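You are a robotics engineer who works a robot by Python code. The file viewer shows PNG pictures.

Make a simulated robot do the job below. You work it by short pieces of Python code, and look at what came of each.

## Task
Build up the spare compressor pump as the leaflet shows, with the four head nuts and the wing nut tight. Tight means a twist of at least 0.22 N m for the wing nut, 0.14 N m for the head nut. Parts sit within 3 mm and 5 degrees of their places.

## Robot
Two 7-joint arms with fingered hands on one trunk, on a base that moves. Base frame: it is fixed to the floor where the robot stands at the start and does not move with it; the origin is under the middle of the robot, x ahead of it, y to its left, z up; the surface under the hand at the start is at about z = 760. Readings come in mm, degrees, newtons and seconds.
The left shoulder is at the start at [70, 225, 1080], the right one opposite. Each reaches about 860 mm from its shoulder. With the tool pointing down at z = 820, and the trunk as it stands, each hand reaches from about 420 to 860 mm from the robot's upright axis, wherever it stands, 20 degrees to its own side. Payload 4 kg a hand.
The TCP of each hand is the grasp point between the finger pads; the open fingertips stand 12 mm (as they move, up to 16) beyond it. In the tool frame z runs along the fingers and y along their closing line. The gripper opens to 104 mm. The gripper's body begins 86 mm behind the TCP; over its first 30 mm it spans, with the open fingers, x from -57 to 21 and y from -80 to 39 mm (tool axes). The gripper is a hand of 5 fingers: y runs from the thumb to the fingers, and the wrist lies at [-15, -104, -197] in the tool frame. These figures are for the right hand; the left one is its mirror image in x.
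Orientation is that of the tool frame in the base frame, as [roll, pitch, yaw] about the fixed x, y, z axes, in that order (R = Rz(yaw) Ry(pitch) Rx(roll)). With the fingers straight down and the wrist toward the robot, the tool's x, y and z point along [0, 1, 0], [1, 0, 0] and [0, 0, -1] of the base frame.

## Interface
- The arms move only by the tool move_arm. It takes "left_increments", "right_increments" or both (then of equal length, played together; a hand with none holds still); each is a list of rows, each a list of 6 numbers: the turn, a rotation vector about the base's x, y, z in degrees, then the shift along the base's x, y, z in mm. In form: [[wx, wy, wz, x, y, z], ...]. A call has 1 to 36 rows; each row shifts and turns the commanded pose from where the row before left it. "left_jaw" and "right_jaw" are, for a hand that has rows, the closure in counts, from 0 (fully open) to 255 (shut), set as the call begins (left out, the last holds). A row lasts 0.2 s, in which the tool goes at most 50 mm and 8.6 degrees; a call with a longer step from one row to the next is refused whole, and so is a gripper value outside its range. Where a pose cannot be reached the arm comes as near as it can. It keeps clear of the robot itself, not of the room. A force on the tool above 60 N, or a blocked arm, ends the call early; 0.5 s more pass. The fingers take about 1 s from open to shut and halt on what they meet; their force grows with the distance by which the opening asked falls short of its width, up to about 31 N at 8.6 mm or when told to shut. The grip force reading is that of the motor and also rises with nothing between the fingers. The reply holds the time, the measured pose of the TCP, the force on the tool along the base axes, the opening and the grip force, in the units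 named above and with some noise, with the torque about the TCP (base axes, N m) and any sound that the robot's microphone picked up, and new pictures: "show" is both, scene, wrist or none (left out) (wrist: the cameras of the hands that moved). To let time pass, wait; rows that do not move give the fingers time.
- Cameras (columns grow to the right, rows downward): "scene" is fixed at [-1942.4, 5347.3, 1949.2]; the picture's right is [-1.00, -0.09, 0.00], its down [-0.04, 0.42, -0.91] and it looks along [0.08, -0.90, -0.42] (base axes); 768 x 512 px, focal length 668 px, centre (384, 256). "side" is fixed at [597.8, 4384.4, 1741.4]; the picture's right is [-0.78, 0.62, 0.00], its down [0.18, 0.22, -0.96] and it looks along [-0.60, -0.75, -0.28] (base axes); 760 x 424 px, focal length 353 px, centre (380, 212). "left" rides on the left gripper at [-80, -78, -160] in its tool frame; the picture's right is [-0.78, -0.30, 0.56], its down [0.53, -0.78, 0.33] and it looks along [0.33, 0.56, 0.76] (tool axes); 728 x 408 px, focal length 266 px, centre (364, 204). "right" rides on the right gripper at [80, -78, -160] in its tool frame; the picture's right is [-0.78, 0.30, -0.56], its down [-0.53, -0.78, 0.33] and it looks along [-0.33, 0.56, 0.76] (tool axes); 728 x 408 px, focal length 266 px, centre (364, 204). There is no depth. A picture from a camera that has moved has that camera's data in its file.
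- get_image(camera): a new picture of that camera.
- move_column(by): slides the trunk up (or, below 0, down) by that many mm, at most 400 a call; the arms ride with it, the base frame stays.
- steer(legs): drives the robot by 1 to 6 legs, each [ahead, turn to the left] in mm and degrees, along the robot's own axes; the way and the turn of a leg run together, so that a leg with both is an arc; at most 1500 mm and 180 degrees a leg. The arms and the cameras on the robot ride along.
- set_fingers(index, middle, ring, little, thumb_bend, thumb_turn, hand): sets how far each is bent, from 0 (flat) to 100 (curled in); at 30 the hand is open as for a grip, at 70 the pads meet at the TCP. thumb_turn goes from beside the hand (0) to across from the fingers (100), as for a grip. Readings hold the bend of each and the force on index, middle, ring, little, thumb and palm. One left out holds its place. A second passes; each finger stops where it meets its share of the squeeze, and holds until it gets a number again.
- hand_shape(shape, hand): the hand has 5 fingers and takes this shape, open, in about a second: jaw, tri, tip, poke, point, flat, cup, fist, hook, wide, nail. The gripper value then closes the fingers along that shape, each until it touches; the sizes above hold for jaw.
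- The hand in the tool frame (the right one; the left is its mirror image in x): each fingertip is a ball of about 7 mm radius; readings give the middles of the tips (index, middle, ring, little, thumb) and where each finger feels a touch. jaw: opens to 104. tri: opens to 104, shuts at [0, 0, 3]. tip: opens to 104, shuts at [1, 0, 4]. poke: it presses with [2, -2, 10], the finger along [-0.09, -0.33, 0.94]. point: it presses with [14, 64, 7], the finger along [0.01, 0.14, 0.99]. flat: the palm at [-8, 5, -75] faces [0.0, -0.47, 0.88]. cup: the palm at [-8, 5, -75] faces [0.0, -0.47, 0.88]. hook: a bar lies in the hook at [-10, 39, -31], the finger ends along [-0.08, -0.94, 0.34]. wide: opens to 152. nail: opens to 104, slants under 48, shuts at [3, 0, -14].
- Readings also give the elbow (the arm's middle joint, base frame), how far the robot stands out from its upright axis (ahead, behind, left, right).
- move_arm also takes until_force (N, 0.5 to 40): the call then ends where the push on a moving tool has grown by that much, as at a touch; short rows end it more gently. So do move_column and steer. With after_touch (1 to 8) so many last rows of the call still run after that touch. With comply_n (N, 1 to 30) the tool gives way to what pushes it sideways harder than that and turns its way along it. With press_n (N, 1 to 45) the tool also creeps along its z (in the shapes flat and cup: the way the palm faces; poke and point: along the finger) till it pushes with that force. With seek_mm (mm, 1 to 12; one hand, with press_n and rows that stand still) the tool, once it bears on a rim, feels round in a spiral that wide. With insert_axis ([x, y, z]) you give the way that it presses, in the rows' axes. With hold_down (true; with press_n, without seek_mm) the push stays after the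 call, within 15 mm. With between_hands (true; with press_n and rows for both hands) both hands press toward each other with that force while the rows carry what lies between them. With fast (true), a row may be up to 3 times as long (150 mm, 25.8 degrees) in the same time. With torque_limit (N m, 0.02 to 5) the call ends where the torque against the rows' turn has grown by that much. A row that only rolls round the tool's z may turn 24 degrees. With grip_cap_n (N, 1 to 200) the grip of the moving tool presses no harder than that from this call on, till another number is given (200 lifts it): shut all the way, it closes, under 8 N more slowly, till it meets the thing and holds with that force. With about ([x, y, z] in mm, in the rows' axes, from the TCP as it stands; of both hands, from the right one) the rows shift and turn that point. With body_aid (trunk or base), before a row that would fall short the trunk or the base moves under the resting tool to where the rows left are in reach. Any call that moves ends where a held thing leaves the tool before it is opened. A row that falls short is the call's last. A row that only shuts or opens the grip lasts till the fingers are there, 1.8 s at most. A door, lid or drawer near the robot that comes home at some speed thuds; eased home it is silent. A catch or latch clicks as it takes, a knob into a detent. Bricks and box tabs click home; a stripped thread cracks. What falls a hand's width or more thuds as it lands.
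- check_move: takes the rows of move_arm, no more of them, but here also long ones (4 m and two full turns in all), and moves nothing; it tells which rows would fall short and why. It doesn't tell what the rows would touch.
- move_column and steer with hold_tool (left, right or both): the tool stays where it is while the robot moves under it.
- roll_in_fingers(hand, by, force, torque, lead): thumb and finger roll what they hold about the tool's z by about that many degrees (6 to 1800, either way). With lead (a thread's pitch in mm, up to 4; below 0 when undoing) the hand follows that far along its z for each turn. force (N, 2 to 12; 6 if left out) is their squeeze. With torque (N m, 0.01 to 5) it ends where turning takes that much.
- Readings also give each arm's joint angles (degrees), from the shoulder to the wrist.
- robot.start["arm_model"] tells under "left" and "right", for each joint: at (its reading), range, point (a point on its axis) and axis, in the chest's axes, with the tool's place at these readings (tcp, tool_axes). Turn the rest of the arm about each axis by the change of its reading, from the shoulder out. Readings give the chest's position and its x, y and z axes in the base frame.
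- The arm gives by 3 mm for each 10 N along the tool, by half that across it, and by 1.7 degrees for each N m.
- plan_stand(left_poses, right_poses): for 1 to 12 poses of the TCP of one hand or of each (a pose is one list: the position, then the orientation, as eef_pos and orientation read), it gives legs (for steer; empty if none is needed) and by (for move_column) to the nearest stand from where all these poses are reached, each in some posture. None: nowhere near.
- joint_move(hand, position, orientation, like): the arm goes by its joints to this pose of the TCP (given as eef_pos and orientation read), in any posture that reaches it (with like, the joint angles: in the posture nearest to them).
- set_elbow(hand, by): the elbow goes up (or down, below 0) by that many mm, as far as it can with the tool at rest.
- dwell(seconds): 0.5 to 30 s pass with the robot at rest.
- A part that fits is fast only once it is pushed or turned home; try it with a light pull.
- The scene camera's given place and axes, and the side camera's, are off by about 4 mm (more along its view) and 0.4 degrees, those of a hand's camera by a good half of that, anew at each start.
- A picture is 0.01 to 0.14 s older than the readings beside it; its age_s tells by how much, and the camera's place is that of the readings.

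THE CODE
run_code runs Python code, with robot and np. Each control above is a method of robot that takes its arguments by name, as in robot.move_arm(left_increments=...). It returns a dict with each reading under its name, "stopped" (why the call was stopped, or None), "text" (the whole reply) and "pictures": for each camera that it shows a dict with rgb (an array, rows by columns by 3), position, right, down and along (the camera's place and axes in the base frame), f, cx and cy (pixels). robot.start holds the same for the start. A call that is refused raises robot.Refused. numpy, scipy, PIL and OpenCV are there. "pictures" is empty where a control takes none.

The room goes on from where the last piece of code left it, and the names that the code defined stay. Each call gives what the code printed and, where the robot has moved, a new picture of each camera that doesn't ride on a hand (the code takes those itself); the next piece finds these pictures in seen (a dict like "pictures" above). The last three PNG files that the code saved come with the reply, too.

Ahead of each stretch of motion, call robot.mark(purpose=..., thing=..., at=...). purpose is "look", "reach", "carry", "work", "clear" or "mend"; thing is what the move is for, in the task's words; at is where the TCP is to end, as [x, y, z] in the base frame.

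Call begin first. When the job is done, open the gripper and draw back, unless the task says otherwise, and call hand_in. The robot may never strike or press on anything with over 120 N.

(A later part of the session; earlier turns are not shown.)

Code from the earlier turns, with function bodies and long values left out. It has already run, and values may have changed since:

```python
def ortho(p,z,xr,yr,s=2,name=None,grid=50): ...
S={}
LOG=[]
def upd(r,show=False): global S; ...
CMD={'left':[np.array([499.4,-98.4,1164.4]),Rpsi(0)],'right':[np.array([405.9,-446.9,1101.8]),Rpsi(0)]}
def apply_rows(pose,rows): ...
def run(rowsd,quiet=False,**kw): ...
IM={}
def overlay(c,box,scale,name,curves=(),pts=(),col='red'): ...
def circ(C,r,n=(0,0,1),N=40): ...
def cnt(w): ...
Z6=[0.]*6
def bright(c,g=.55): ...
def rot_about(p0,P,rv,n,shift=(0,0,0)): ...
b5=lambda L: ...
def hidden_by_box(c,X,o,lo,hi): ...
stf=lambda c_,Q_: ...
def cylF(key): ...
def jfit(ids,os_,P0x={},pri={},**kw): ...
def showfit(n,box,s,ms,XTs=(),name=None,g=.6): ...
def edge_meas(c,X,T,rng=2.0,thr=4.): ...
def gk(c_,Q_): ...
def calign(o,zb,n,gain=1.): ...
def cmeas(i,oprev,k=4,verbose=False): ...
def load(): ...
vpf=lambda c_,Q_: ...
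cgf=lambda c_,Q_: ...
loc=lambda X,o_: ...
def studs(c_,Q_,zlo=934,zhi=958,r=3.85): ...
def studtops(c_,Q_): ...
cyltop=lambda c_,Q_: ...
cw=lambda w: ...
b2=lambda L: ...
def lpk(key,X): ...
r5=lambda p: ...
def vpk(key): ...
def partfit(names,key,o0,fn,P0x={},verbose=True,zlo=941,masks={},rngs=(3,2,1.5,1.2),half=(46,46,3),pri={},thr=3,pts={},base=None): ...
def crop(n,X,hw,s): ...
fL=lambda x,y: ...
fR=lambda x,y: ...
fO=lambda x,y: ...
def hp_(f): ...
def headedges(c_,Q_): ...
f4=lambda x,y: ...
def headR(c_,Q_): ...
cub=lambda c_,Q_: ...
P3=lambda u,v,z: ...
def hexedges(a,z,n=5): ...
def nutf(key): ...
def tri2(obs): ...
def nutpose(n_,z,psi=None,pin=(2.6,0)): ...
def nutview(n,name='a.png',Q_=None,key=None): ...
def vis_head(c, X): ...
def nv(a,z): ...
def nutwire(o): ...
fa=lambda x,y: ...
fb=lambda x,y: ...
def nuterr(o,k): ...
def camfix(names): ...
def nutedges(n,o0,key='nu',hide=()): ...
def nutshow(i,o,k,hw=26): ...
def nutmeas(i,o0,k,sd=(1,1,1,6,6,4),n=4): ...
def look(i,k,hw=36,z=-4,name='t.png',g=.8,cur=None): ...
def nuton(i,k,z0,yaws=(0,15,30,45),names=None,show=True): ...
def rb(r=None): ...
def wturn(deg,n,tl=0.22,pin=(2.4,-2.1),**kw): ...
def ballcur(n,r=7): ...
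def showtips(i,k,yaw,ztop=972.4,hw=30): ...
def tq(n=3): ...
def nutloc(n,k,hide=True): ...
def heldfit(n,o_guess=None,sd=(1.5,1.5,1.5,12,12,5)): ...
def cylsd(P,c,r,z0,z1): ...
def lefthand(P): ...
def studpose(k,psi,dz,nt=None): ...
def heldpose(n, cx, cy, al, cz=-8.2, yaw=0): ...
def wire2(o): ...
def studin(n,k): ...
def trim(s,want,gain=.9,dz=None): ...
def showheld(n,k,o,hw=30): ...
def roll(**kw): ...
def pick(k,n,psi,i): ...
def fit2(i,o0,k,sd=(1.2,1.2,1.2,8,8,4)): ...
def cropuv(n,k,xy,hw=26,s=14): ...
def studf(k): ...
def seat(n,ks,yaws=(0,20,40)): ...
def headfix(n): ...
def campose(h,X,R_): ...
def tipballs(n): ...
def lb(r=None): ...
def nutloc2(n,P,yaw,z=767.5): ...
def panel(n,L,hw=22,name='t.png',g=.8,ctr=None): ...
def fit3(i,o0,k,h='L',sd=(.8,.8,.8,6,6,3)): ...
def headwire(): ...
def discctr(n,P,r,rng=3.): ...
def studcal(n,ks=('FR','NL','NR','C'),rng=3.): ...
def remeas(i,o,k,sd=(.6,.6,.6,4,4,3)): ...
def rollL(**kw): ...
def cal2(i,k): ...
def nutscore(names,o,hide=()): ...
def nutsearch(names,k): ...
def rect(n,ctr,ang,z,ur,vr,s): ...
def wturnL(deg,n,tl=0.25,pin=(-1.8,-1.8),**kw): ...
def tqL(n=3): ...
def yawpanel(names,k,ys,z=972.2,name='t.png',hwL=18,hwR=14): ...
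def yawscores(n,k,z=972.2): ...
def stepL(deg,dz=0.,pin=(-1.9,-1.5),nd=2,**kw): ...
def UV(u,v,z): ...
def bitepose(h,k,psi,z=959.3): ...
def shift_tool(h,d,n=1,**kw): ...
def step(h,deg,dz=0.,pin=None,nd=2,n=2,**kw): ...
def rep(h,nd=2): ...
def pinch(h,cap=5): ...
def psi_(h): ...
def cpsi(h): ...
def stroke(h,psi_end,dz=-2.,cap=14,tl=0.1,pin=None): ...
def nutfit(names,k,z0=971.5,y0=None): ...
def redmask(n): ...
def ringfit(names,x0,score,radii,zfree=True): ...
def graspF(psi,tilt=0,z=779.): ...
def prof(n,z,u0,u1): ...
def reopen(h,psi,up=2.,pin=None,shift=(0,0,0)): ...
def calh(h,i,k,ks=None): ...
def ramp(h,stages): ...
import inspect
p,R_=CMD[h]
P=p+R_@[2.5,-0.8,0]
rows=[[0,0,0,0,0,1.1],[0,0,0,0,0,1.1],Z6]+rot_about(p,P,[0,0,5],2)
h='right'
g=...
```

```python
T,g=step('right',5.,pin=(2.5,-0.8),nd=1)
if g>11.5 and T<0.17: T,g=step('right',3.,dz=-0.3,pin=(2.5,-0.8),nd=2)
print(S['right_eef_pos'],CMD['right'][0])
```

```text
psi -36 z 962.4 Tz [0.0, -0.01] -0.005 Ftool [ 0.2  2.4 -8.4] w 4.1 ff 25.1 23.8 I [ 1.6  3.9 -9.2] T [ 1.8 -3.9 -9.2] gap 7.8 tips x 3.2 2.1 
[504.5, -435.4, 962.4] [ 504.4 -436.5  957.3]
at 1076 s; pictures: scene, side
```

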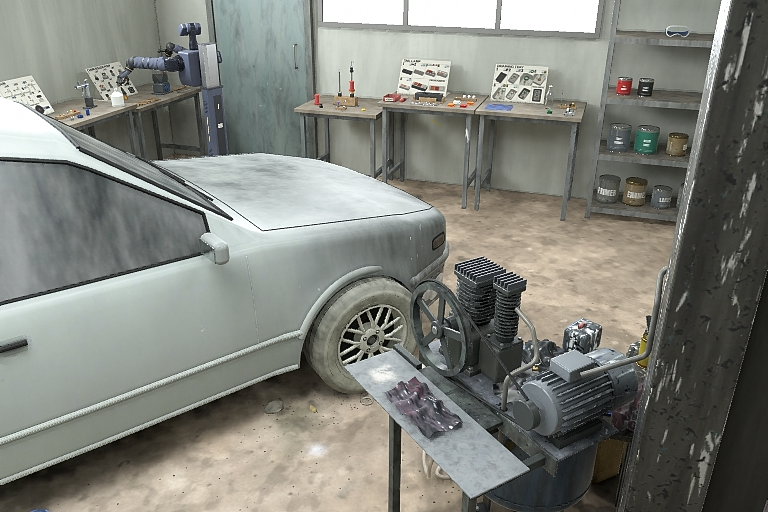

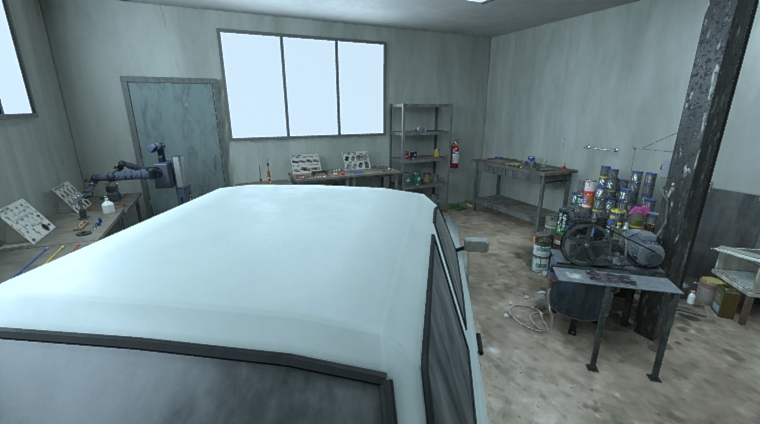

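```python
for h in ['left','right']:
  print(h)
  last=None
  for l in LOG:
    if l['time']<700 or h+'_finger forces' not in l: continue
    t=l.get(h+'_touch');ff=l[h+'_finger forces']
    if not t or min(ff[0],ff[4])<11: continue
    if not(t[0] and t[4]) or isinstance(t[0],str) or isinstance(t[4],str): continue
    g=np.linalg.norm((np.array(t[0])-np.array(t[4]))[:2])
    z=l[h+'_eef_pos'][2]
    if last is None or l['time']-last>2.5: print('--')
    last=l['time']
    print(l['time'],np.round(l[h+'_eef_pos'][:2]).astype(int).tolist(),z,'%.0f'%(l[h+'_orientation'][2]-90),'Fz',l[h+'_contact_force'][2],'T',l[h+'_torque'][2],'w',l[h+'_grip_width'],ff[0],ff[4],'g%.1f'%g,'I',t[0][0],'%.1f'%(z-t[0][2]),'T',t[4][0],'%.1f'%(z-t[4][2]))
```

```text
2 I 0.5 970.0 T 0.9 970.1
938.8 [571, -452] 961.9 10 Fz 9.3 T 0.05 w 6.5 30.8 31.2 g12.3 I 0.0 969.5 T 1.1 969.9
939.3 [571, -452] 961.9 10 Fz 10.1 T 0.12 w 6.5 31.0 31.3 g12.6 I 0.3 970.4 T 0.4 970.1
940.1 [571, -452] 962.5 6 Fz 8.6 T 0.09 w 5.2 24.3 26.1 g10.0 I 3.4 972.4 T 4.9 970.1
940.6 [571, -453] 962.7 6 Fz 8.8 T 0.08 w 4.2 24.4 26.4 g10.8 I 5.0 973.5 T 4.5 971.0
941.1 [571, -453] 962.7 6 Fz 9.0 T 0.07 w 4.2 24.3 26.3 g11.0 I 3.9 973.7 T 5.4 970.2
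--
946.1 [571, -452] 959.2 16 Fz 2.7 T 0.02 w 6.4 15.4 16.2 g12.8 I 0.2 966.4 T 0.2 967.9
946.8 [571, -452] 959.5 14 Fz 3.8 T 0.06 w 5.6 24.4 25.6 g13.1 I 1.1 966.8 T 0.4 967.4
947.3 [571, -452] 959.5 14 Fz 5.1 T 0.05 w 5.6 24.4 25.5 g13.0 I -0.2 966.6 T 0.4 968.1
947.9 [572, -453] 959.6 10 Fz 5.0 T 0.01 w 5.5 25.4 25.4 g12.7 I -0.4 965.5 T -0.8 967.2
948.4 [572, -453] 959.6 10 Fz 3.7 T 0.01 w 5.5 25.4 24.7 g13.4 I 0.0 966.4 T -1.1 967.5
948.9 [572, -453] 959.6 10 Fz 3.5 T 0.03 w 5.5 25.5 24.6 g13.3 I 0.3 967.5 T -0.5 968.0
949.6 [572, -453] 959.6 6 Fz 2.8 T 0.11 w 5.5 24.9 25.5 g12.7 I 0.1 966.1 T 2.4 967.8
950.1 [572, -453] 959.6 6 Fz 3.9 T 0.09 w 5.5 24.4 26.0 g12.8 I 0.3 966.7 T 1.7 967.7
950.6 [571, -453] 958.6 6 Fz 3.4 T 0.13 w 5.5 24.1 26.0 g13.2 I 1.6 965.5 T 2.7 966.6
951.2 [571, -454] 958.6 4 Fz 3.9 T 0.16 w 5.5 24.5 26.6 g12.4 I 0.9 966.3 T 2.3 966.6
951.7 [571, -454] 958.6 4 Fz 3.4 T 0.12 w 5.5 24.5 26.4 g13.6 I 0.9 965.4 T 3.5 966.6
952.2 [571, -454] 958.6 4 Fz 3.9 T 0.13 w 5.5 24.5 26.4 g13.8 I 0.4 965.1 T 3.5 966.0
952.7 [571, -454] 958.6 4 Fz 3.7 T 0.15 w 5.5 24.6 26.5 g13.4 I 1.0 965.1 T 2.7 966.5
953.3 [571, -454] 958.7 2 Fz 3.9 T 0.09 w 5.1 26.5 28.0 g13.5 I 0.8 965.6 T 3.8 967.3
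953.8 [571, -454] 958.7 2 Fz 3.8 T 0.14 w 5.0 26.8 28.4 g12.8 I 0.7 965.8 T 3.7 966.8
954.3 [571, -454] 958.7 2 Fz 3.9 T 0.13 w 4.9 26.8 28.4 g13.0 I 1.5 965.6 T 3.7 966.6
954.8 [571, -454] 958.7 2 Fz 4.0 T 0.15 w 4.9 26.8 28.4 g12.7 I 1.0 965.2 T 3.3 966.5
955.6 [571, -453] 959.5 -0 Fz 4.8 T 0.14 w 4.9 27.6 28.5 g14.1 I 1.0 966.1 T 3.7 968.3
956.1 [571, -453] 959.5 -0 Fz 4.4 T 0.12 w 4.9 27.7 28.4 g12.7 I 0.7 966.3 T 3.2 967.6
956.6 [571, -453] 959.5 -0 Fz 5.1 T 0.13 w 4.9 27.8 28.4 g13.8 I 0.5 966.7 T 4.0 967.4
957.1 [571, -453] 959.5 -0 Fz 3.9 T 0.15 w 4.9 27.7 28.4 g13.2 I 0.9 966.8 T 3.8 966.9
957.7 [571, -453] 959.5 -2 Fz 5.6 T 0.18 w 4.9 27.3 29.0 g13.0 I 1.8 966.8 T 3.9 967.7
958.2 [571, -453] 959.5 -2 Fz 3.9 T 0.15 w 4.9 27.4 28.6 g13.4 I 1.0 966.8 T 3.5 967.7
958.7 [571, -453] 959.5 -2 Fz 4.8 T 0.13 w 4.9 27.4 28.7 g13.0 I 0.5 966.5 T 4.0 968.1
959.2 [571, -453] 959.5 -2 Fz 5.3 T 0.12 w 4.9 27.4 28.7 g14.3 I 0.4 965.5 T 3.8 968.2
959.8 [571, -453] 959.4 -4 Fz 7.3 T 0.13 w 4.9 27.0 30.2 g13.1 I 0.3 966.0 T 4.1 967.2
960.3 [571, -453] 959.4 -4 Fz 6.2 T 0.15 w 4.9 27.0 30.6 g13.1 I 0.6 966.2 T 3.6 967.4
960.8 [571, -453] 959.4 -4 Fz 7.1 T 0.16 w 4.9 26.9 30.7 g12.3 I 0.9 966.0 T 3.4 967.1
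961.3 [571, -453] 959.4 -4 Fz 6.9 T 0.15 w 4.9 26.9 30.5 g12.5 I 0.8 965.7 T 4.3 967.4
961.9 [571, -453] 959.4 -6 Fz 5.5 T 0.17 w 4.9 27.5 30.3 g13.8 I 0.4 966.8 T 5.0 967.6
962.4 [571, -453] 959.4 -6 Fz 6.8 T 0.18 w 4.9 27.5 30.2 g12.4 I 1.3 966.2 T 5.1 967.8
962.9 [571, -453] 959.4 -6 Fz 7.0 T 0.13 w 4.9 27.4 30.2 g13.0 I 1.2 966.2 T 5.2 967.3
963.4 [570, -453] 959.5 -6 Fz 6.8 T 0.16 w 4.9 27.7 30.8 g13.7 I 0.8 965.7 T 4.0 967.2
963.9 [570, -453] 959.5 -6 Fz 7.3 T 0.14 w 4.9 27.7 30.9 g14.3 I 0.3 966.2 T 3.5 967.4
964.5 [570, -453] 959.5 -8 Fz 5.4 T 0.14 w 4.9 27.0 31.2 g14.0 I 0.5 966.7 T 5.4 966.9
965.0 [570, -453] 959.5 -8 Fz 5.4 T 0.16 w 4.9 27.3 30.6 g13.1 I 1.2 965.4 T 3.8 967.2
965.5 [570, -453] 959.5 -8 Fz 4.6 T 0.17 w 4.9 27.3 30.6 g12.9 I 1.2 965.7 T 3.9 966.8
966.0 [570, -453] 959.5 -8 Fz 5.4 T 0.14 w 4.9 27.4 30.6 g13.2 I 0.7 965.8 T 4.3 967.6
966.5 [570, -453] 959.5 -8 Fz 5.8 T 0.16 w 4.9 27.4 30.6 g13.3 I 1.1 966.4 T 4.9 966.9
--
971.9 [572, -451] 959.4 57 Fz 5.4 T -0.05 w 9.4 12.8 15.0 g13.4 I 1.7 968.4 T 0.7 968.3
972.8 [572, -450] 959.5 56 Fz 6.0 T 0.04 w 8.6 21.7 24.1 g13.7 I -0.8 968.5 T -0.6 968.4
973.3 [572, -450] 959.6 56 Fz 6.2 T 0.05 w 8.7 23.9 26.1 g13.1 I -0.2 968.1 T -1.0 968.7
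974.0 [572, -450] 959.6 53 Fz 5.2 T 0.1 w 8.4 27.1 29.7 g14.4 I -0.6 967.3 T 0.0 969.5
974.5 [572, -450] 959.6 53 Fz 5.2 T 0.1 w 8.4 27.1 29.7 g13.4 I -0.4 967.3 T 0.2 969.3
975.0 [572, -450] 959.6 53 Fz 5.0 T 0.07 w 8.4 27.2 29.8 g14.8 I -0.5 968.2 T 0.1 968.6
975.7 [572, -450] 959.6 51 Fz 5.9 T 0.16 w 8.3 28.3 29.8 g15.4 I 0.5 967.5 T 1.9 969.2
976.2 [572, -450] 959.6 51 Fz 6.2 T 0.16 w 8.3 28.4 30.1 g13.2 I -0.1 967.6 T 1.6 969.0
976.7 [572, -450] 959.6 51 Fz 4.7 T 0.14 w 8.4 28.2 29.9 g14.1 I 0.6 968.1 T 1.9 968.9
977.3 [572, -450] 959.6 47 Fz 7.0 T 0.15 w 8.4 27.8 30.9 g15.4 I 0.5 967.9 T 2.0 968.5
977.8 [572, -450] 959.6 47 Fz 6.9 T 0.19 w 8.4 27.8 31.2 g14.4 I -0.2 967.8 T 2.4 969.0
978.3 [572, -450] 959.6 47 Fz 7.4 T 0.15 w 8.4 27.6 31.3 g14.0 I 0.3 967.8 T 2.3 969.3
978.8 [572, -450] 959.6 47 Fz 5.8 T 0.18 w 8.5 27.8 31.3 g14.6 I 0.4 967.0 T 0.9 968.0
979.4 [572, -450] 959.7 45 Fz 6.2 T 0.19 w 8.9 27.8 30.9 g14.8 I 0.0 967.0 T 2.1 968.2
979.9 [572, -450] 959.7 44 Fz 7.5 T 0.2 w 8.9 27.5 31.2 g14.0 I 0.0 968.4 T 2.6 969.0
980.4 [572, -450] 959.7 44 Fz 6.9 T 0.21 w 8.9 27.7 31.1 g14.2 I 0.3 967.7 T 1.6 968.6
980.9 [572, -450] 959.8 44 Fz 7.8 T 0.16 w 9.0 27.9 31.5 g14.4 I -0.3 967.0 T 1.0 969.1
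981.6 [572, -450] 959.8 41 Fz 7.2 T 0.19 w 9.3 27.9 31.4 g13.6 I 0.9 967.9 T 1.4 968.5
982.1 [572, -450] 959.8 41 Fz 7.3 T 0.19 w 9.3 28.1 31.5 g14.2 I 0.0 967.7 T 2.0 968.3
982.6 [572, -450] 959.8 41 Fz 6.4 T 0.2 w 9.3 28.1 31.5 g13.5 I -0.3 968.1 T 2.1 968.9
983.1 [572, -450] 959.8 41 Fz 7.1 T 0.2 w 9.3 28.1 31.5 g13.9 I -0.3 967.5 T 2.1 969.2
983.7 [572, -450] 959.8 38 Fz 6.5 T 0.21 w 9.3 28.8 31.7 g14.2 I 0.3 968.1 T 2.3 969.2
984.2 [572, -450] 959.8 38 Fz 6.6 T 0.23 w 9.3 28.8 31.6 g14.2 I 0.4 968.1 T 2.6 969.2
984.7 [572, -450] 959.8 38 Fz 6.5 T 0.24 w 9.3 29.0 31.5 g15.1 I 0.4 968.2 T 1.8 968.1
985.2 [572, -450] 959.8 38 Fz 7.8 T 0.2 w 9.3 29.0 31.5 g14.8 I -0.3 968.5 T 2.0 968.4
--
993.3 [502, -439] 961.9 -40 Fz 6.3 T -0.16 w 7.1 23.3 12.6 g7.9 I 6.6 970.4 T 5.4 971.7
--
1033.5 [504, -437] 960.5 -28 Fz 2.5 T 0.0 w 8.5 13.8 13.7 g12.8 I 0.5 968.5 T 2.0 970.4
1034.6 [504, -437] 960.9 -28 Fz 4.3 T 0.05 w 8.1 23.9 25.4 g13.1 I 1.9 969.8 T 2.8 969.8
1035.4 [504, -436] 960.9 -32 Fz 4.6 T 0.11 w 8.0 27.2 28.6 g12.8 I 0.5 969.0 T 4.2 970.1
1035.9 [504, -436] 960.9 -32 Fz 4.5 T 0.13 w 8.0 27.4 28.4 g13.5 I 0.6 968.7 T 4.5 969.9
1036.5 [504, -436] 960.3 -36 Fz 6.3 T 0.16 w 8.1 28.8 29.0 g13.4 I 1.9 968.3 T 4.9 969.4
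1037.0 [504, -436] 960.3 -36 Fz 6.4 T 0.12 w 8.1 28.6 29.2 g13.4 I 1.6 968.0 T 4.8 969.3
1037.5 [504, -436] 960.3 -36 Fz 5.1 T 0.15 w 8.1 28.6 29.0 g13.3 I 0.4 968.4 T 4.8 969.3
1038.0 [504, -436] 960.3 -36 Fz 5.5 T 0.19 w 8.1 28.6 29.2 g14.0 I 0.8 968.4 T 5.4 969.5
1038.9 [504, -438] 961.2 -40 Fz 8.5 T 0.03 w 7.6 26.8 27.9 g8.1 I 4.2 971.1 T 4.5 970.9
1039.4 [501, -436] 961.1 -40 Fz 9.8 T 0.02 w 4.7 23.4 24.8 g7.8 I 2.5 969.7 T 4.2 969.8
1039.9 [501, -436] 961.1 -40 Fz 9.0 T 0.03 w 4.6 23.4 24.8 g6.9 I 3.1 969.7 T 3.7 970.1
1040.4 [501, -436] 961.1 -40 Fz 9.1 T 0.05 w 4.6 23.4 24.7 g8.3 I 3.4 969.9 T 4.0 970.8
--
1047.8 [504, -437] 961.4 -35 Fz 4.6 T 0.02 w 9.5 16.6 17.7 g13.8 I 0.3 969.9 T 0.4 970.1
1048.6 [503, -437] 961.6 -35 Fz 6.7 T 0.05 w 9.1 25.6 13.0 g13.6 I -0.3 969.5 T 4.3 970.8
1049.4 [503, -437] 962.2 -38 Fz 8.6 T 0.01 w 4.3 22.4 24.7 g7.0 I 2.8 972.2 T 4.1 971.7
1049.9 [503, -437] 962.3 -38 Fz 7.5 T 0.02 w 3.8 22.4 24.8 g7.4 I 2.4 971.2 T 4.4 971.5
--
1072.7 [504, -437] 959.8 -31 Fz 2.9 T -0.01 w 9.2 13.3 13.5 g12.8 I 0.2 968.1 T 0.7 969.4
1073.6 [504, -437] 959.9 -31 Fz 4.6 T 0.02 w 8.5 20.4 20.6 g12.7 I -0.3 967.6 T 1.0 969.6
1074.1 [504, -437] 960.0 -31 Fz 4.2 T -0.02 w 8.7 22.8 23.0 g13.4 I -0.2 967.3 T 0.8 969.8
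1075.2 [505, -436] 962.2 -36 Fz 8.5 T 0.0 w 5.3 23.7 24.5 g8.3 I 1.0 970.8 T 2.4 971.2
1075.7 [504, -435] 962.4 -36 Fz 8.3 T -0.01 w 4.1 25.1 23.8 g7.5 I 2.1 972.3 T 1.2 971.9
at 1076 s; pictures: none, as the robot has not moved
```

```python
h='right'
robot.mark(purpose='mend',thing='head nut',at=[504.4,-436.8,959.4])
p,R_=CMD[h];P=p+R_@[2.5,-0.8,0]
rows=[[0,0,0,0,0,3.2],[0,0,0,0,0,2.2],Z6]+rot_about(p,P,[0,0,4],2,shift=(0.2,-0.6,-3.3))
r=upd(robot.move_arm(right_increments=rows,right_jaw=cnt(15.5)));CMD[h]=apply_rows(CMD[h],rows)
print(CMD[h][0],cpsi(h));rep(h,0);print(S['right_eef_pos'],S['right_fingertips'][0],S['right_fingertips'][4])
print(calh('right',170,'NR'))
yawpanel(['R169','R170'],'NR',[22,28,34],name='t.png')
```

```text
[ 504.8 -437.1  959.4] -31.999999999999993
psi -32 z 959.2 Tz [-0.01] -0.010 Ftool [ 0.5 -1.1 -0.2] w 16.0 ff 0.1 0.0 I [0. 0. 0.] T [0. 0. 0.] gap 0.0 tips x 3.2 2.1 
[503.5, -437.8, 959.2] [3.2, 14.5, -13.9] [2.1, -15.3, -14.4]
['NL', 'FL'] [-0.3  0.   0.4 -0. ] R170 stud top in tool [  3.3  -0.9 -19. ] cam corr [-0.4 -1.1  0.2 -0.  -0.  -0.1]
[  3.3  -0.9 -19. ]
at 1077 s; pictures: scene, side, t.png
```

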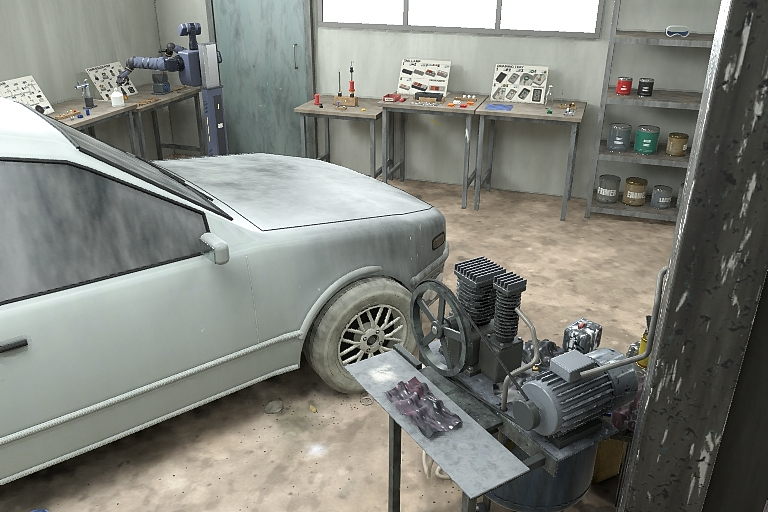

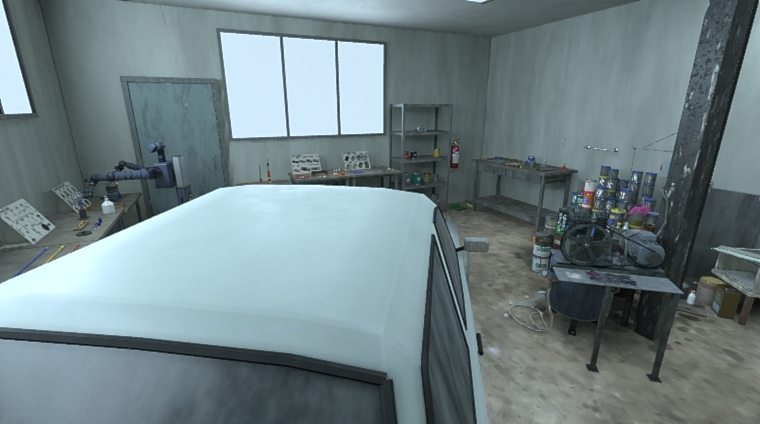

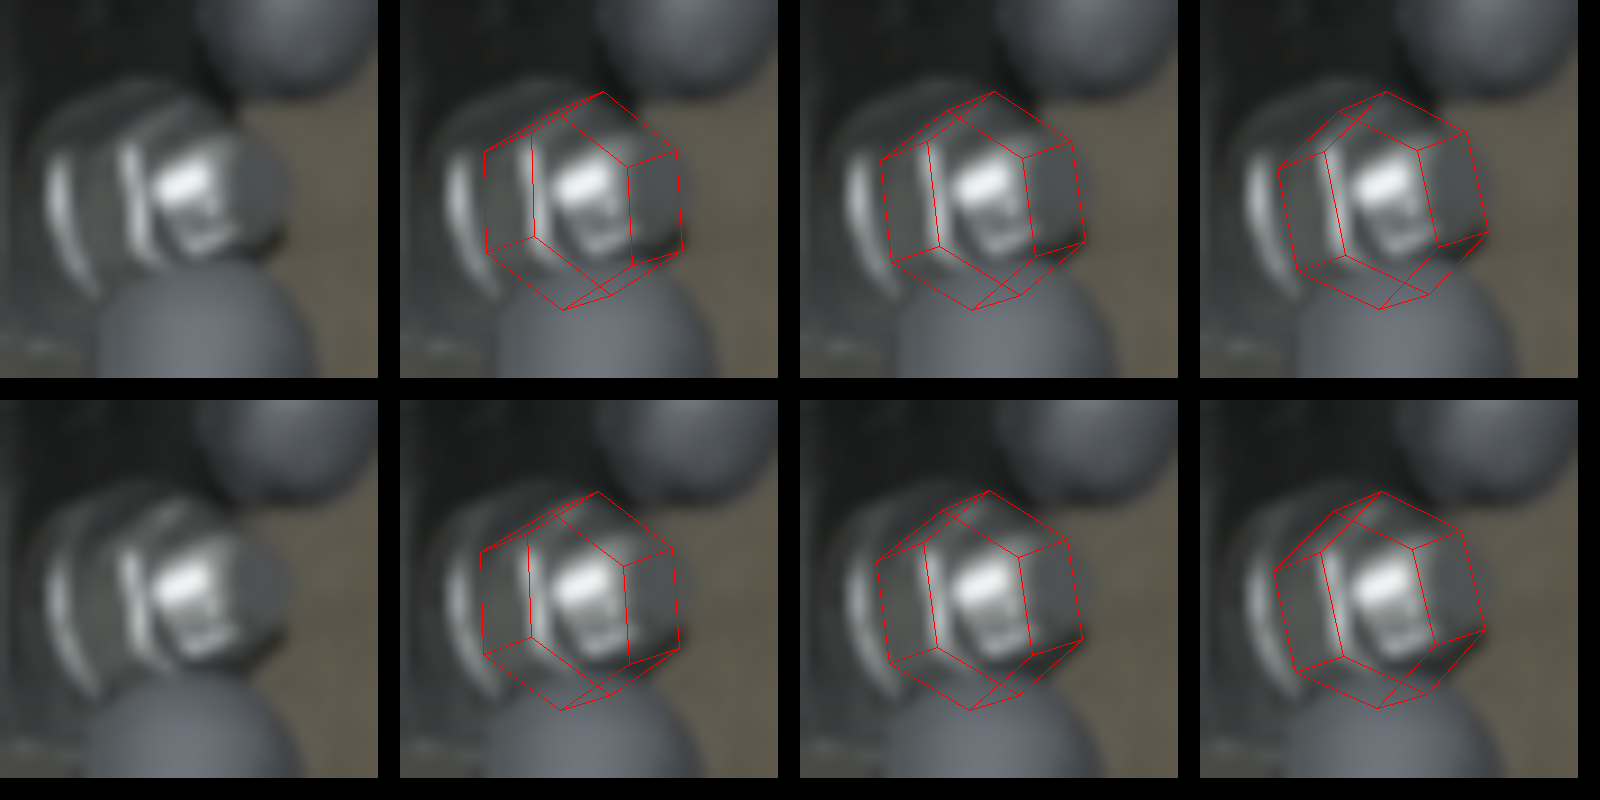

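```python
h='right'
robot.mark(purpose='work',thing='head nut',at=[504.8,-437.0,958.0])
shift_tool(h,[0.5,-0.2,0.9],1,right_jaw=cnt(7.8))
upd(robot.dwell(seconds=0.5))
T,g=rep(h,0);print(S['right_grip_force'],S['right_eef_pos'],CMD[h][0])
if g>11.5:
    run({h:[[0,0,0,0,0,-1.2],[0,0,0,0,0,-1.0],Z6]},quiet=True,right_jaw=cnt(4.4));T,g=rep(h,0);print(S['right_grip_force'],S['right_eef_pos'],CMD[h][0])
```

```text
>> right_touch: [[1.6, 6.3, -9.8], -, -, -, [1.4, -7.0, -11.9]] | right joints allow a turn about the tool's z of: [120.0, -130.0]
psi -32 z 959.8 Tz [0.01] 0.010 Ftool [-1.5 -0.4 -2.1] w 9.5 ff 5.6 6.7 I [ 0.9  6.1 -8.9] T [  1.6  -7.3 -10. ] gap 13.4 tips x 4.6 2.2 
10.0 [503.3, -436.8, 959.8] [ 504.9 -436.6  958.5]
  >> right_touch: [[-0.9, 5.9, -8.5], -, -, -, [0.0, -7.9, -10.6]] | right joints allow a turn about the tool's z of: [120.0, -130.0]
psi -32 z 958.4 Tz [0.04] 0.040 Ftool [-0.  -0.1 -5.9] w 9.4 ff 15.4 16.1 I [-0.9  5.9 -8.5] T [  0.   -7.9 -10.6] gap 13.8 tips x 2.4 2.2 
18.2 [504.6, -436.5, 958.4] [ 504.9 -436.6  956.3]
at 1079 s; pictures: scene, side
```

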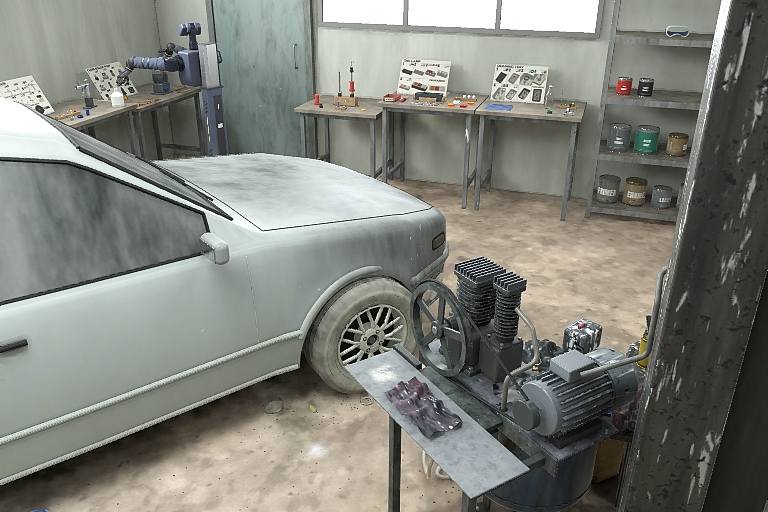

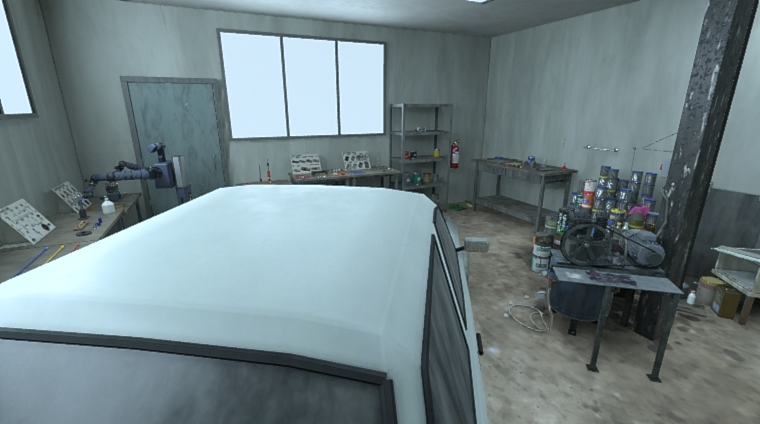

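```python
h='right'
run({h:[[0,0,0,0,0,-0.5],Z6]},quiet=True,right_jaw=cnt(1.0));T,g=rep(h,0);print(S['right_grip_force'],S['right_eef_pos'],CMD[h][0])
if g>11.5: T,g=step('right',3.,dz=-0.2,pin=(2.0,-0.8),nd=1)
if g>11.5 and T<0.17: T,g=step('right',3.,dz=-0.2,pin=(2.0,-0.8),nd=2)
print(S['right_eef_pos'],CMD['right'][0])
```

```text
>> right_touch: [[0.2, 6.0, -8.1], -, -, -, [1.2, -6.6, -9.2]] | right joints allow a turn about the tool's z of: [120.0, -130.0]
psi -32 z 959.5 Tz [-0.03] -0.030 Ftool [-2.3 -0.6 -7. ] w 9.6 ff 20.7 22.2 I [ 0.2  6.  -8.1] T [ 1.2 -6.6 -9.2] gap 12.6 tips x 4.9 3.2 
25.9 [503.7, -437.6, 959.5] [ 504.9 -436.6  955.8]
psi -35 z 958.0 Tz [0.03, 0.07] 0.050 Ftool [-0.8  0.3 -7.2] w 9.5 ff 28.0 29.0 I [-0.5  5.5 -8.2] T [-0.5 -6.8 -9.3] gap 12.3 tips x 4.1 2.4 
psi -38 z 961.3 Tz [0.0, 0.0, 0.05] 0.017 Ftool [ -0.   -1.1 -11.6] w 5.8 ff 24.0 25.5 I [ 2.3  3.7 -9.5] T [ 1.7 -4.  -9. ] gap 7.8 tips x 3.8 1.6 
[504.8, -434.5, 961.3] [ 504.7 -436.6  955.4]
at 1084 s; pictures: scene, side
```

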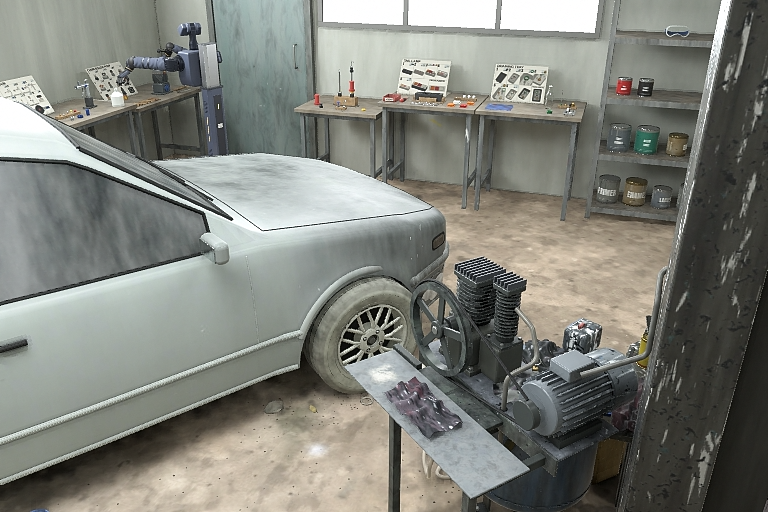

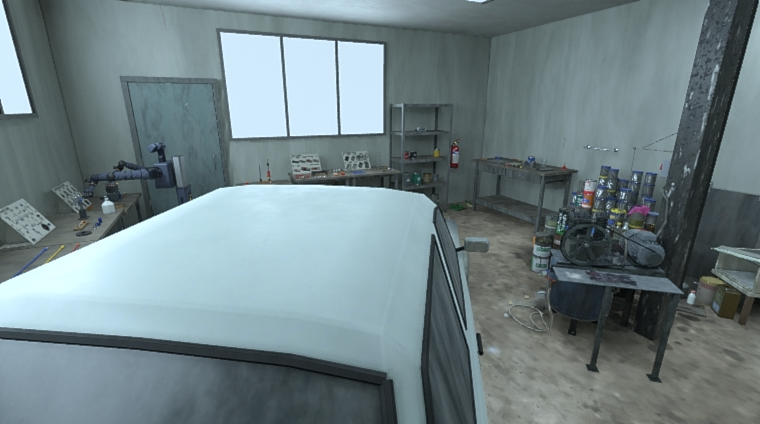

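```python
h='right'
robot.mark(purpose='mend',thing='head nut',at=[505.2,-436.0,959.4])
p,R_=CMD[h];P=p+R_@[2.5,-0.8,0]
rows=[[0,0,0,0,0,4.5],[0,0,0,0,0,2.7],Z6]+rot_about(p,P,[0,0,6],2,shift=(0.3,0.5,-3.3))
r=upd(robot.move_arm(right_increments=rows,right_jaw=cnt(15.5)));CMD[h]=apply_rows(CMD[h],rows)
print(CMD[h][0],cpsi(h));rep(h,0);print(S['right_eef_pos'],S['right_fingertips'][0],S['right_fingertips'][4])
print(calh('right',171,'NR'))
yawpanel(['R170','R171'],'NR',[20,24,28],name='t.png')
print([ (k,np.round(IM[k]['S']['time'] if 'S' in IM[k] else -1,1)) for k in list(IM)[-14:]], IM['R171'].keys())
```

```text
[ 505.2 -436.1  959.3] -31.999999999999993
psi -32 z 958.8 Tz [0.0] 0.000 Ftool [-0.3 -0.1 -0.3] w 15.6 ff 0.1 0.1 I [0. 0. 0.] T [0. 0. 0.] gap 0.0 tips x 2.7 2.0 
[504.2, -436.2, 958.8] [2.7, 15.0, -13.5] [2.0, -14.8, -15.2]
['NL', 'FL'] [-0.2 -0.1  0.3  0.1] R171 stud top in tool [  2.   -1.5 -20.1] cam corr [ 0.6 -1.5  0.1  0.  -0.  -0.1]
[  2.   -1.5 -20.1]
[('R158', np.int64(-1)), ('R159', np.int64(-1)), ('R160', np.int64(-1)), ('R161', np.int64(-1)), ('R162', np.int64(-1)), ('R163', np.int64(-1)), ('R164', np.int64(-1)), ('R165', np.int64(-1)), ('R166', np.int64(-1)), ('R167', np.int64(-1)), ('R168', np.int64(-1)), ('R169', np.int64(-1)), ('R170', np.int64(-1)), ('R171', np.int64(-1))] dict_keys(['h', 'rgb', 'pos', 'R', 'd', 'raw', 'cmd'])
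at 1085 s; pictures: scene, side, t.png
```

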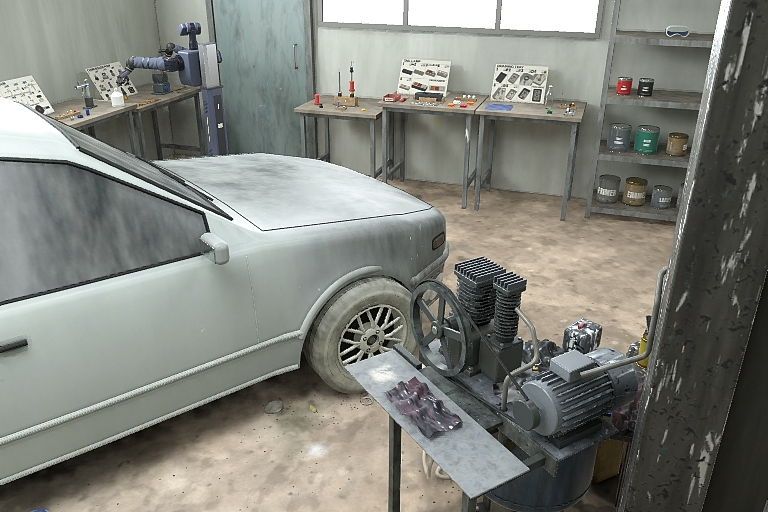

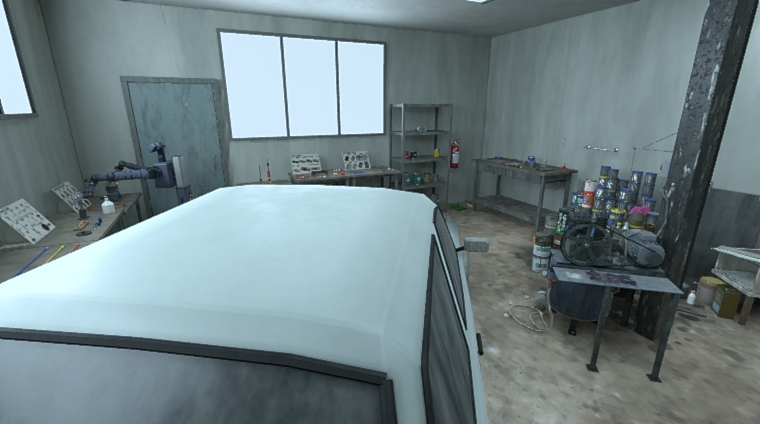

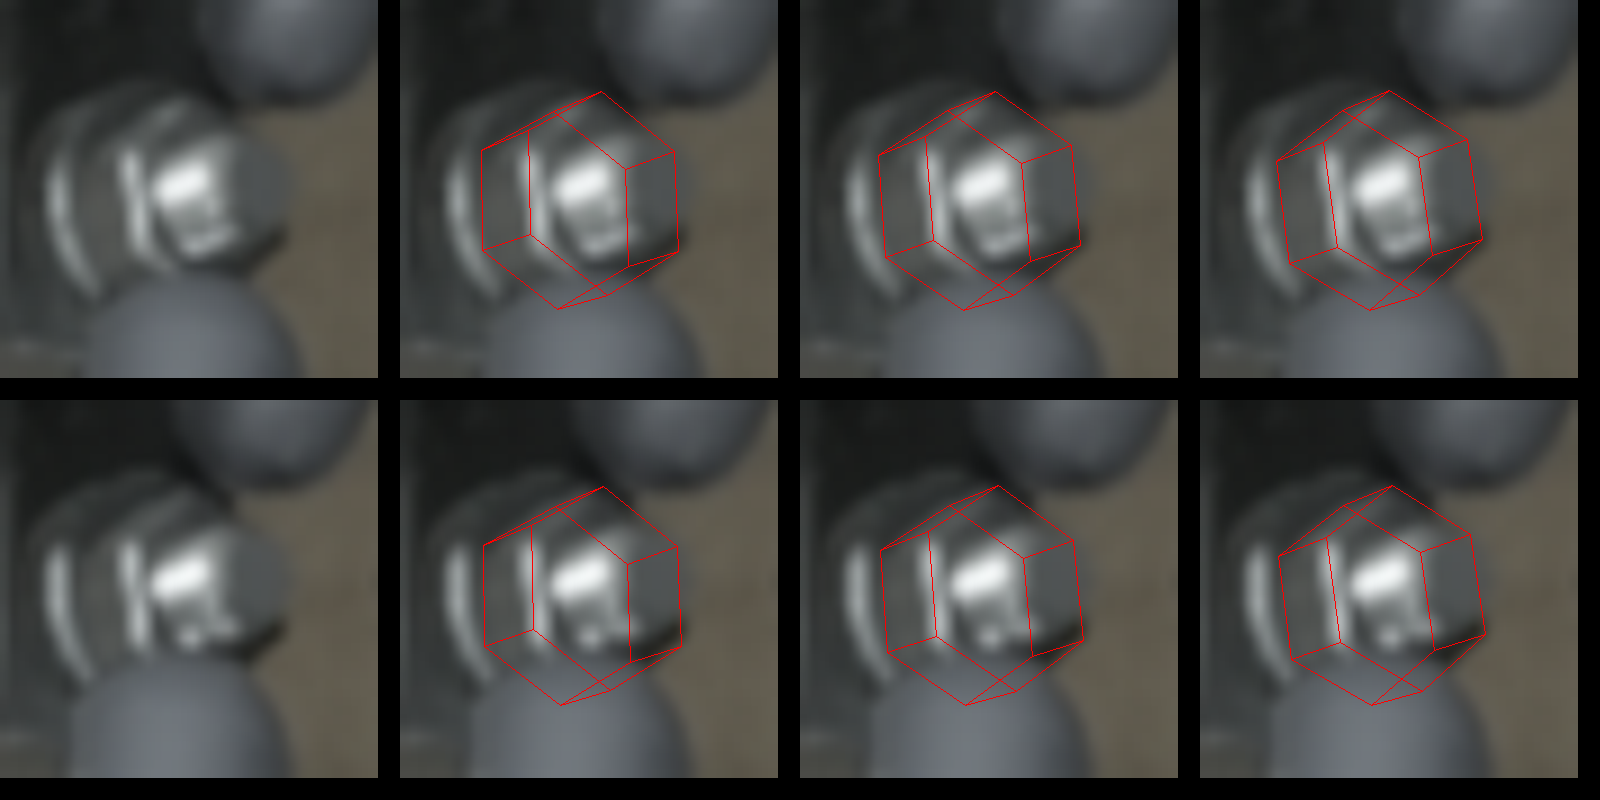

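```python
h='right'
robot.mark(purpose='work',thing='head nut',at=[505.0,-436.0,958.0])
shift_tool(h,[0.0,-0.4,0.3],1,right_jaw=cnt(7.8))
upd(robot.dwell(seconds=0.5))
T,g=rep(h,0);print(S['right_grip_force'],S['right_eef_pos'],CMD[h][0])
if g>11.5:
    run({h:[[0,0,0,0,0,-2],[0,0,0,0,0,-2],[0,0,0,0,0,-1],Z6]},quiet=True,right_jaw=cnt(4.4));T,g=rep(h,0);print(S['right_grip_force'],S['right_eef_pos'],CMD[h][0])
```

```text
>> right_touch: [[-0.3, 5.7, -9.5], -, -, -, [-0.1, -7.0, -10.6]] | right joints allow a turn about the tool's z of: [120.0, -130.0]
psi -32 z 958.8 Tz [0.03] 0.030 Ftool [-0.5  0.1 -0.4] w 9.4 ff 3.6 3.8 I [  1.    6.1 -10.1] T [  1.7  -7.6 -11.3] gap 13.7 tips x 4.0 3.0 
5.0 [504.4, -436.6, 958.8] [ 504.9 -435.9  959. ]
  >> right_touch: [[1.9, 6.0, -9.2], -, -, -, [1.2, -7.1, -8.7]] | right joints allow a turn about the tool's z of: [120.0, -130.0]
psi -32 z 958.7 Tz [0.01] 0.010 Ftool [-0.8  1.2 -7.6] w 9.4 ff 16.5 15.8 I [ 1.9  6.  -9.2] T [ 1.2 -7.1 -8.7] gap 13.1 tips x 4.9 3.9 
17.3 [503.2, -436.4, 958.7] [ 504.9 -435.9  954. ]
at 1088 s; pictures: scene, side
```

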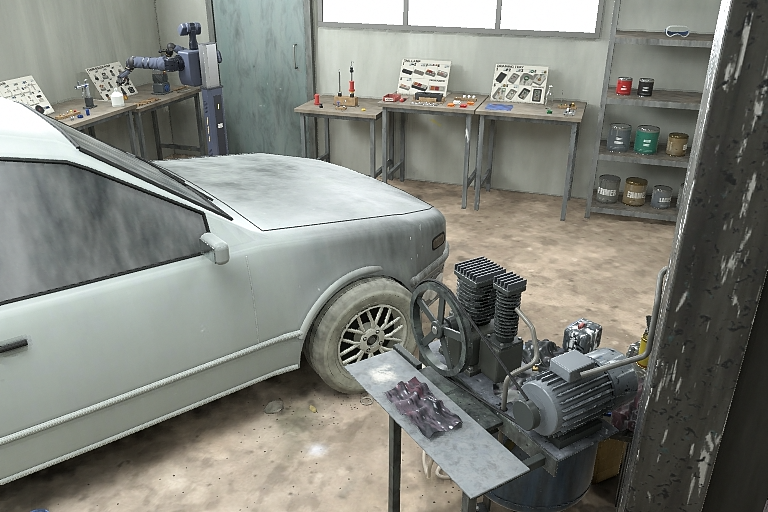

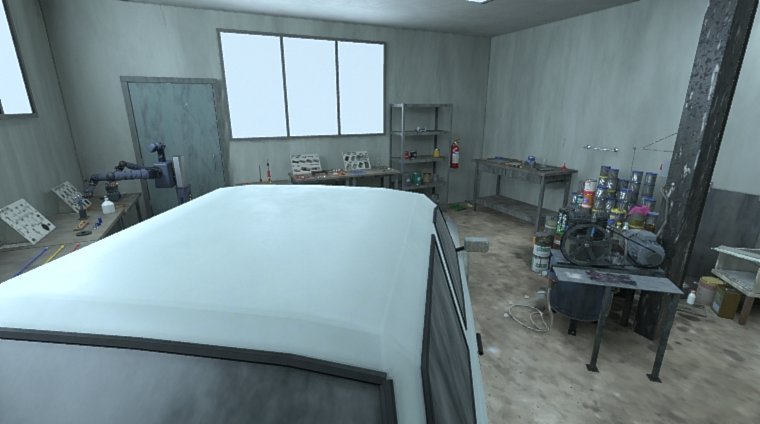

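```python
h='right'
run({h:[[0,0,0,0.2,0,-2.5],[0,0,0,0.2,0,-2.5],[0,0,0,0,0,-1.5],Z6]},quiet=True,right_jaw=cnt(1.0));T,g=rep(h,1);print(S['right_grip_force'],S['right_eef_pos'],CMD[h][0])
```

```text
>> right_touch: [[-0.1, 6.0, -8.6], -, -, -, [-0.6, -7.6, -8.9]] | right joints allow a turn about the tool's z of: [120.0, -130.0]
psi -32 z 958.3 Tz [0.01, 0.02] 0.015 Ftool [ -0.3   0.7 -16.2] w 9.3 ff 31.8 31.3 I [-0.6  6.  -9.2] T [-0.2 -7.6 -9. ] gap 13.7 tips x 2.9 2.2 
30.6 [504.9, -435.0, 958.3] [ 505.3 -435.9  947.5]
at 1089 s; pictures: scene, side
```

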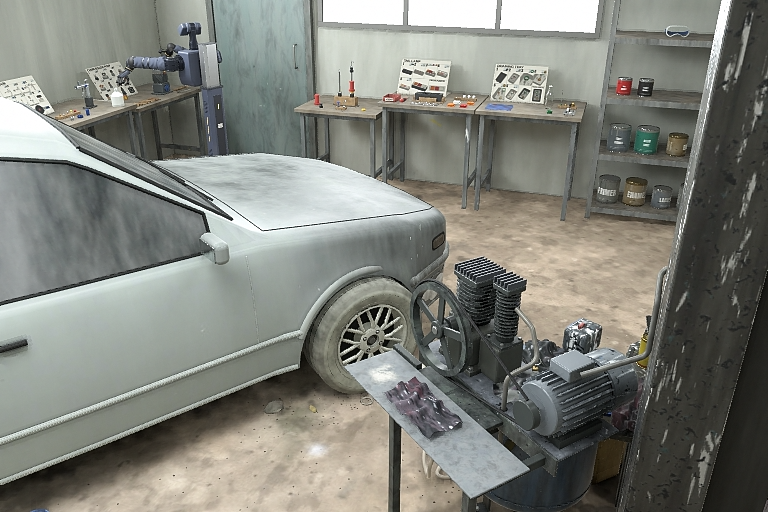

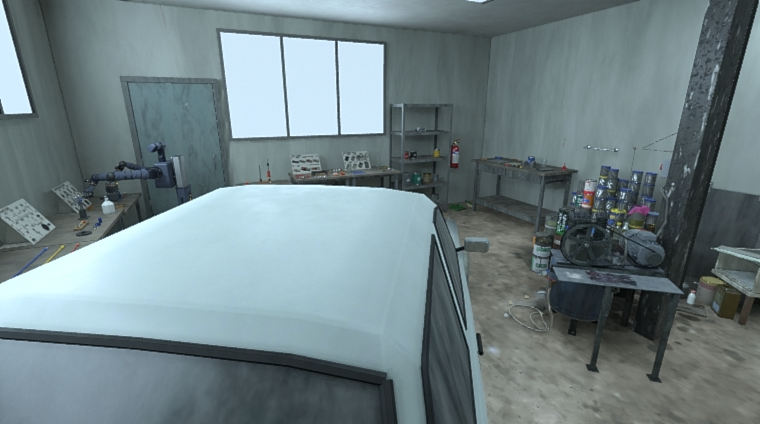

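```python
T,g=step('right',5.,dz=-1.5,pin=(1.5,-0.8),nd=1,n=3)
for i in range(2):
    if g>11.5 and T<0.19 and 957<S['right_eef_pos'][2]<960.5: T,g=step('right',4.,dz=-0.2,pin=(1.5,-0.8),nd=2,n=3)
print(S['right_eef_pos'],CMD['right'][0])
```

```text
psi -37 z 957.9 Tz [0.09, 0.08] 0.085 Ftool [ -0.    0.2 -18.1] w 10.1 ff 32.2 33.0 I [-1.3  6.  -9.2] T [ -0.1  -6.7 -10.2] gap 12.8 tips x 3.5 1.0 
psi -41 z 957.5 Tz [0.19, 0.19, 0.16] 0.180 Ftool [ -0.3   0.7 -17.8] w 10.2 ff 33.6 34.4 I [-1.3  6.  -9.1] T [  2.5  -8.1 -10.2] gap 14.6 tips x 4.1 1.0 
psi -45 z 957.5 Tz [0.24, 0.22, 0.22] 0.227 Ftool [ -0.1   0.  -18.6] w 10.2 ff 33.9 35.1 I [-1.   6.4 -8.6] T [  2.7  -8.1 -10.4] gap 14.9 tips x 2.5 0.0 
[504.8, -434.0, 957.5] [ 504.9 -435.9  945.6]
at 1094 s; pictures: scene, side
```

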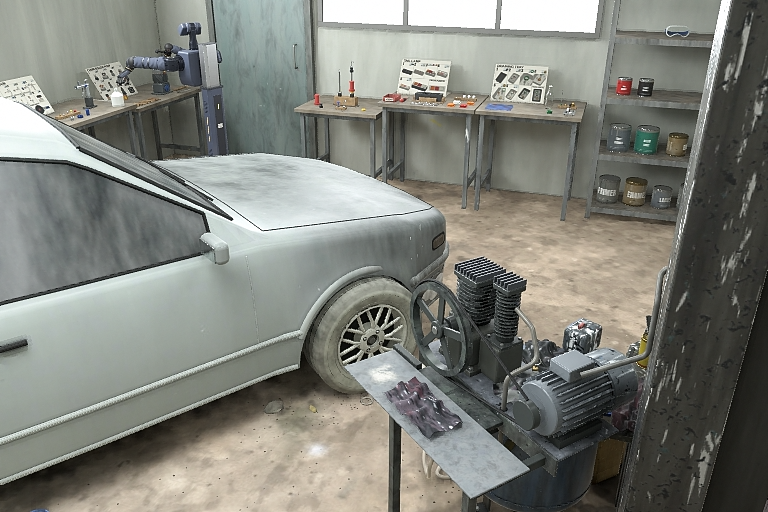

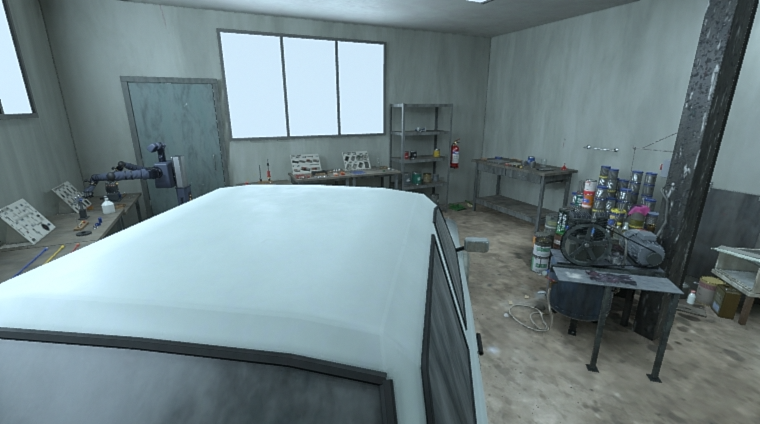

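```python
print(calh('right',172,'NR'))
yawpanel(['R171','R172'],'NR',[16,21,26],name='t.png')
```

```text
['NL', 'FL'] [-0.1  0.   0.2 -0.1] R172 stud top in tool [  0.4  -1.3 -20.4] cam corr [ 0.3 -1.9  0.7  0.  -0.  -0.1]
[  0.4  -1.3 -20.4]
at 1094 s; pictures: t.png
```

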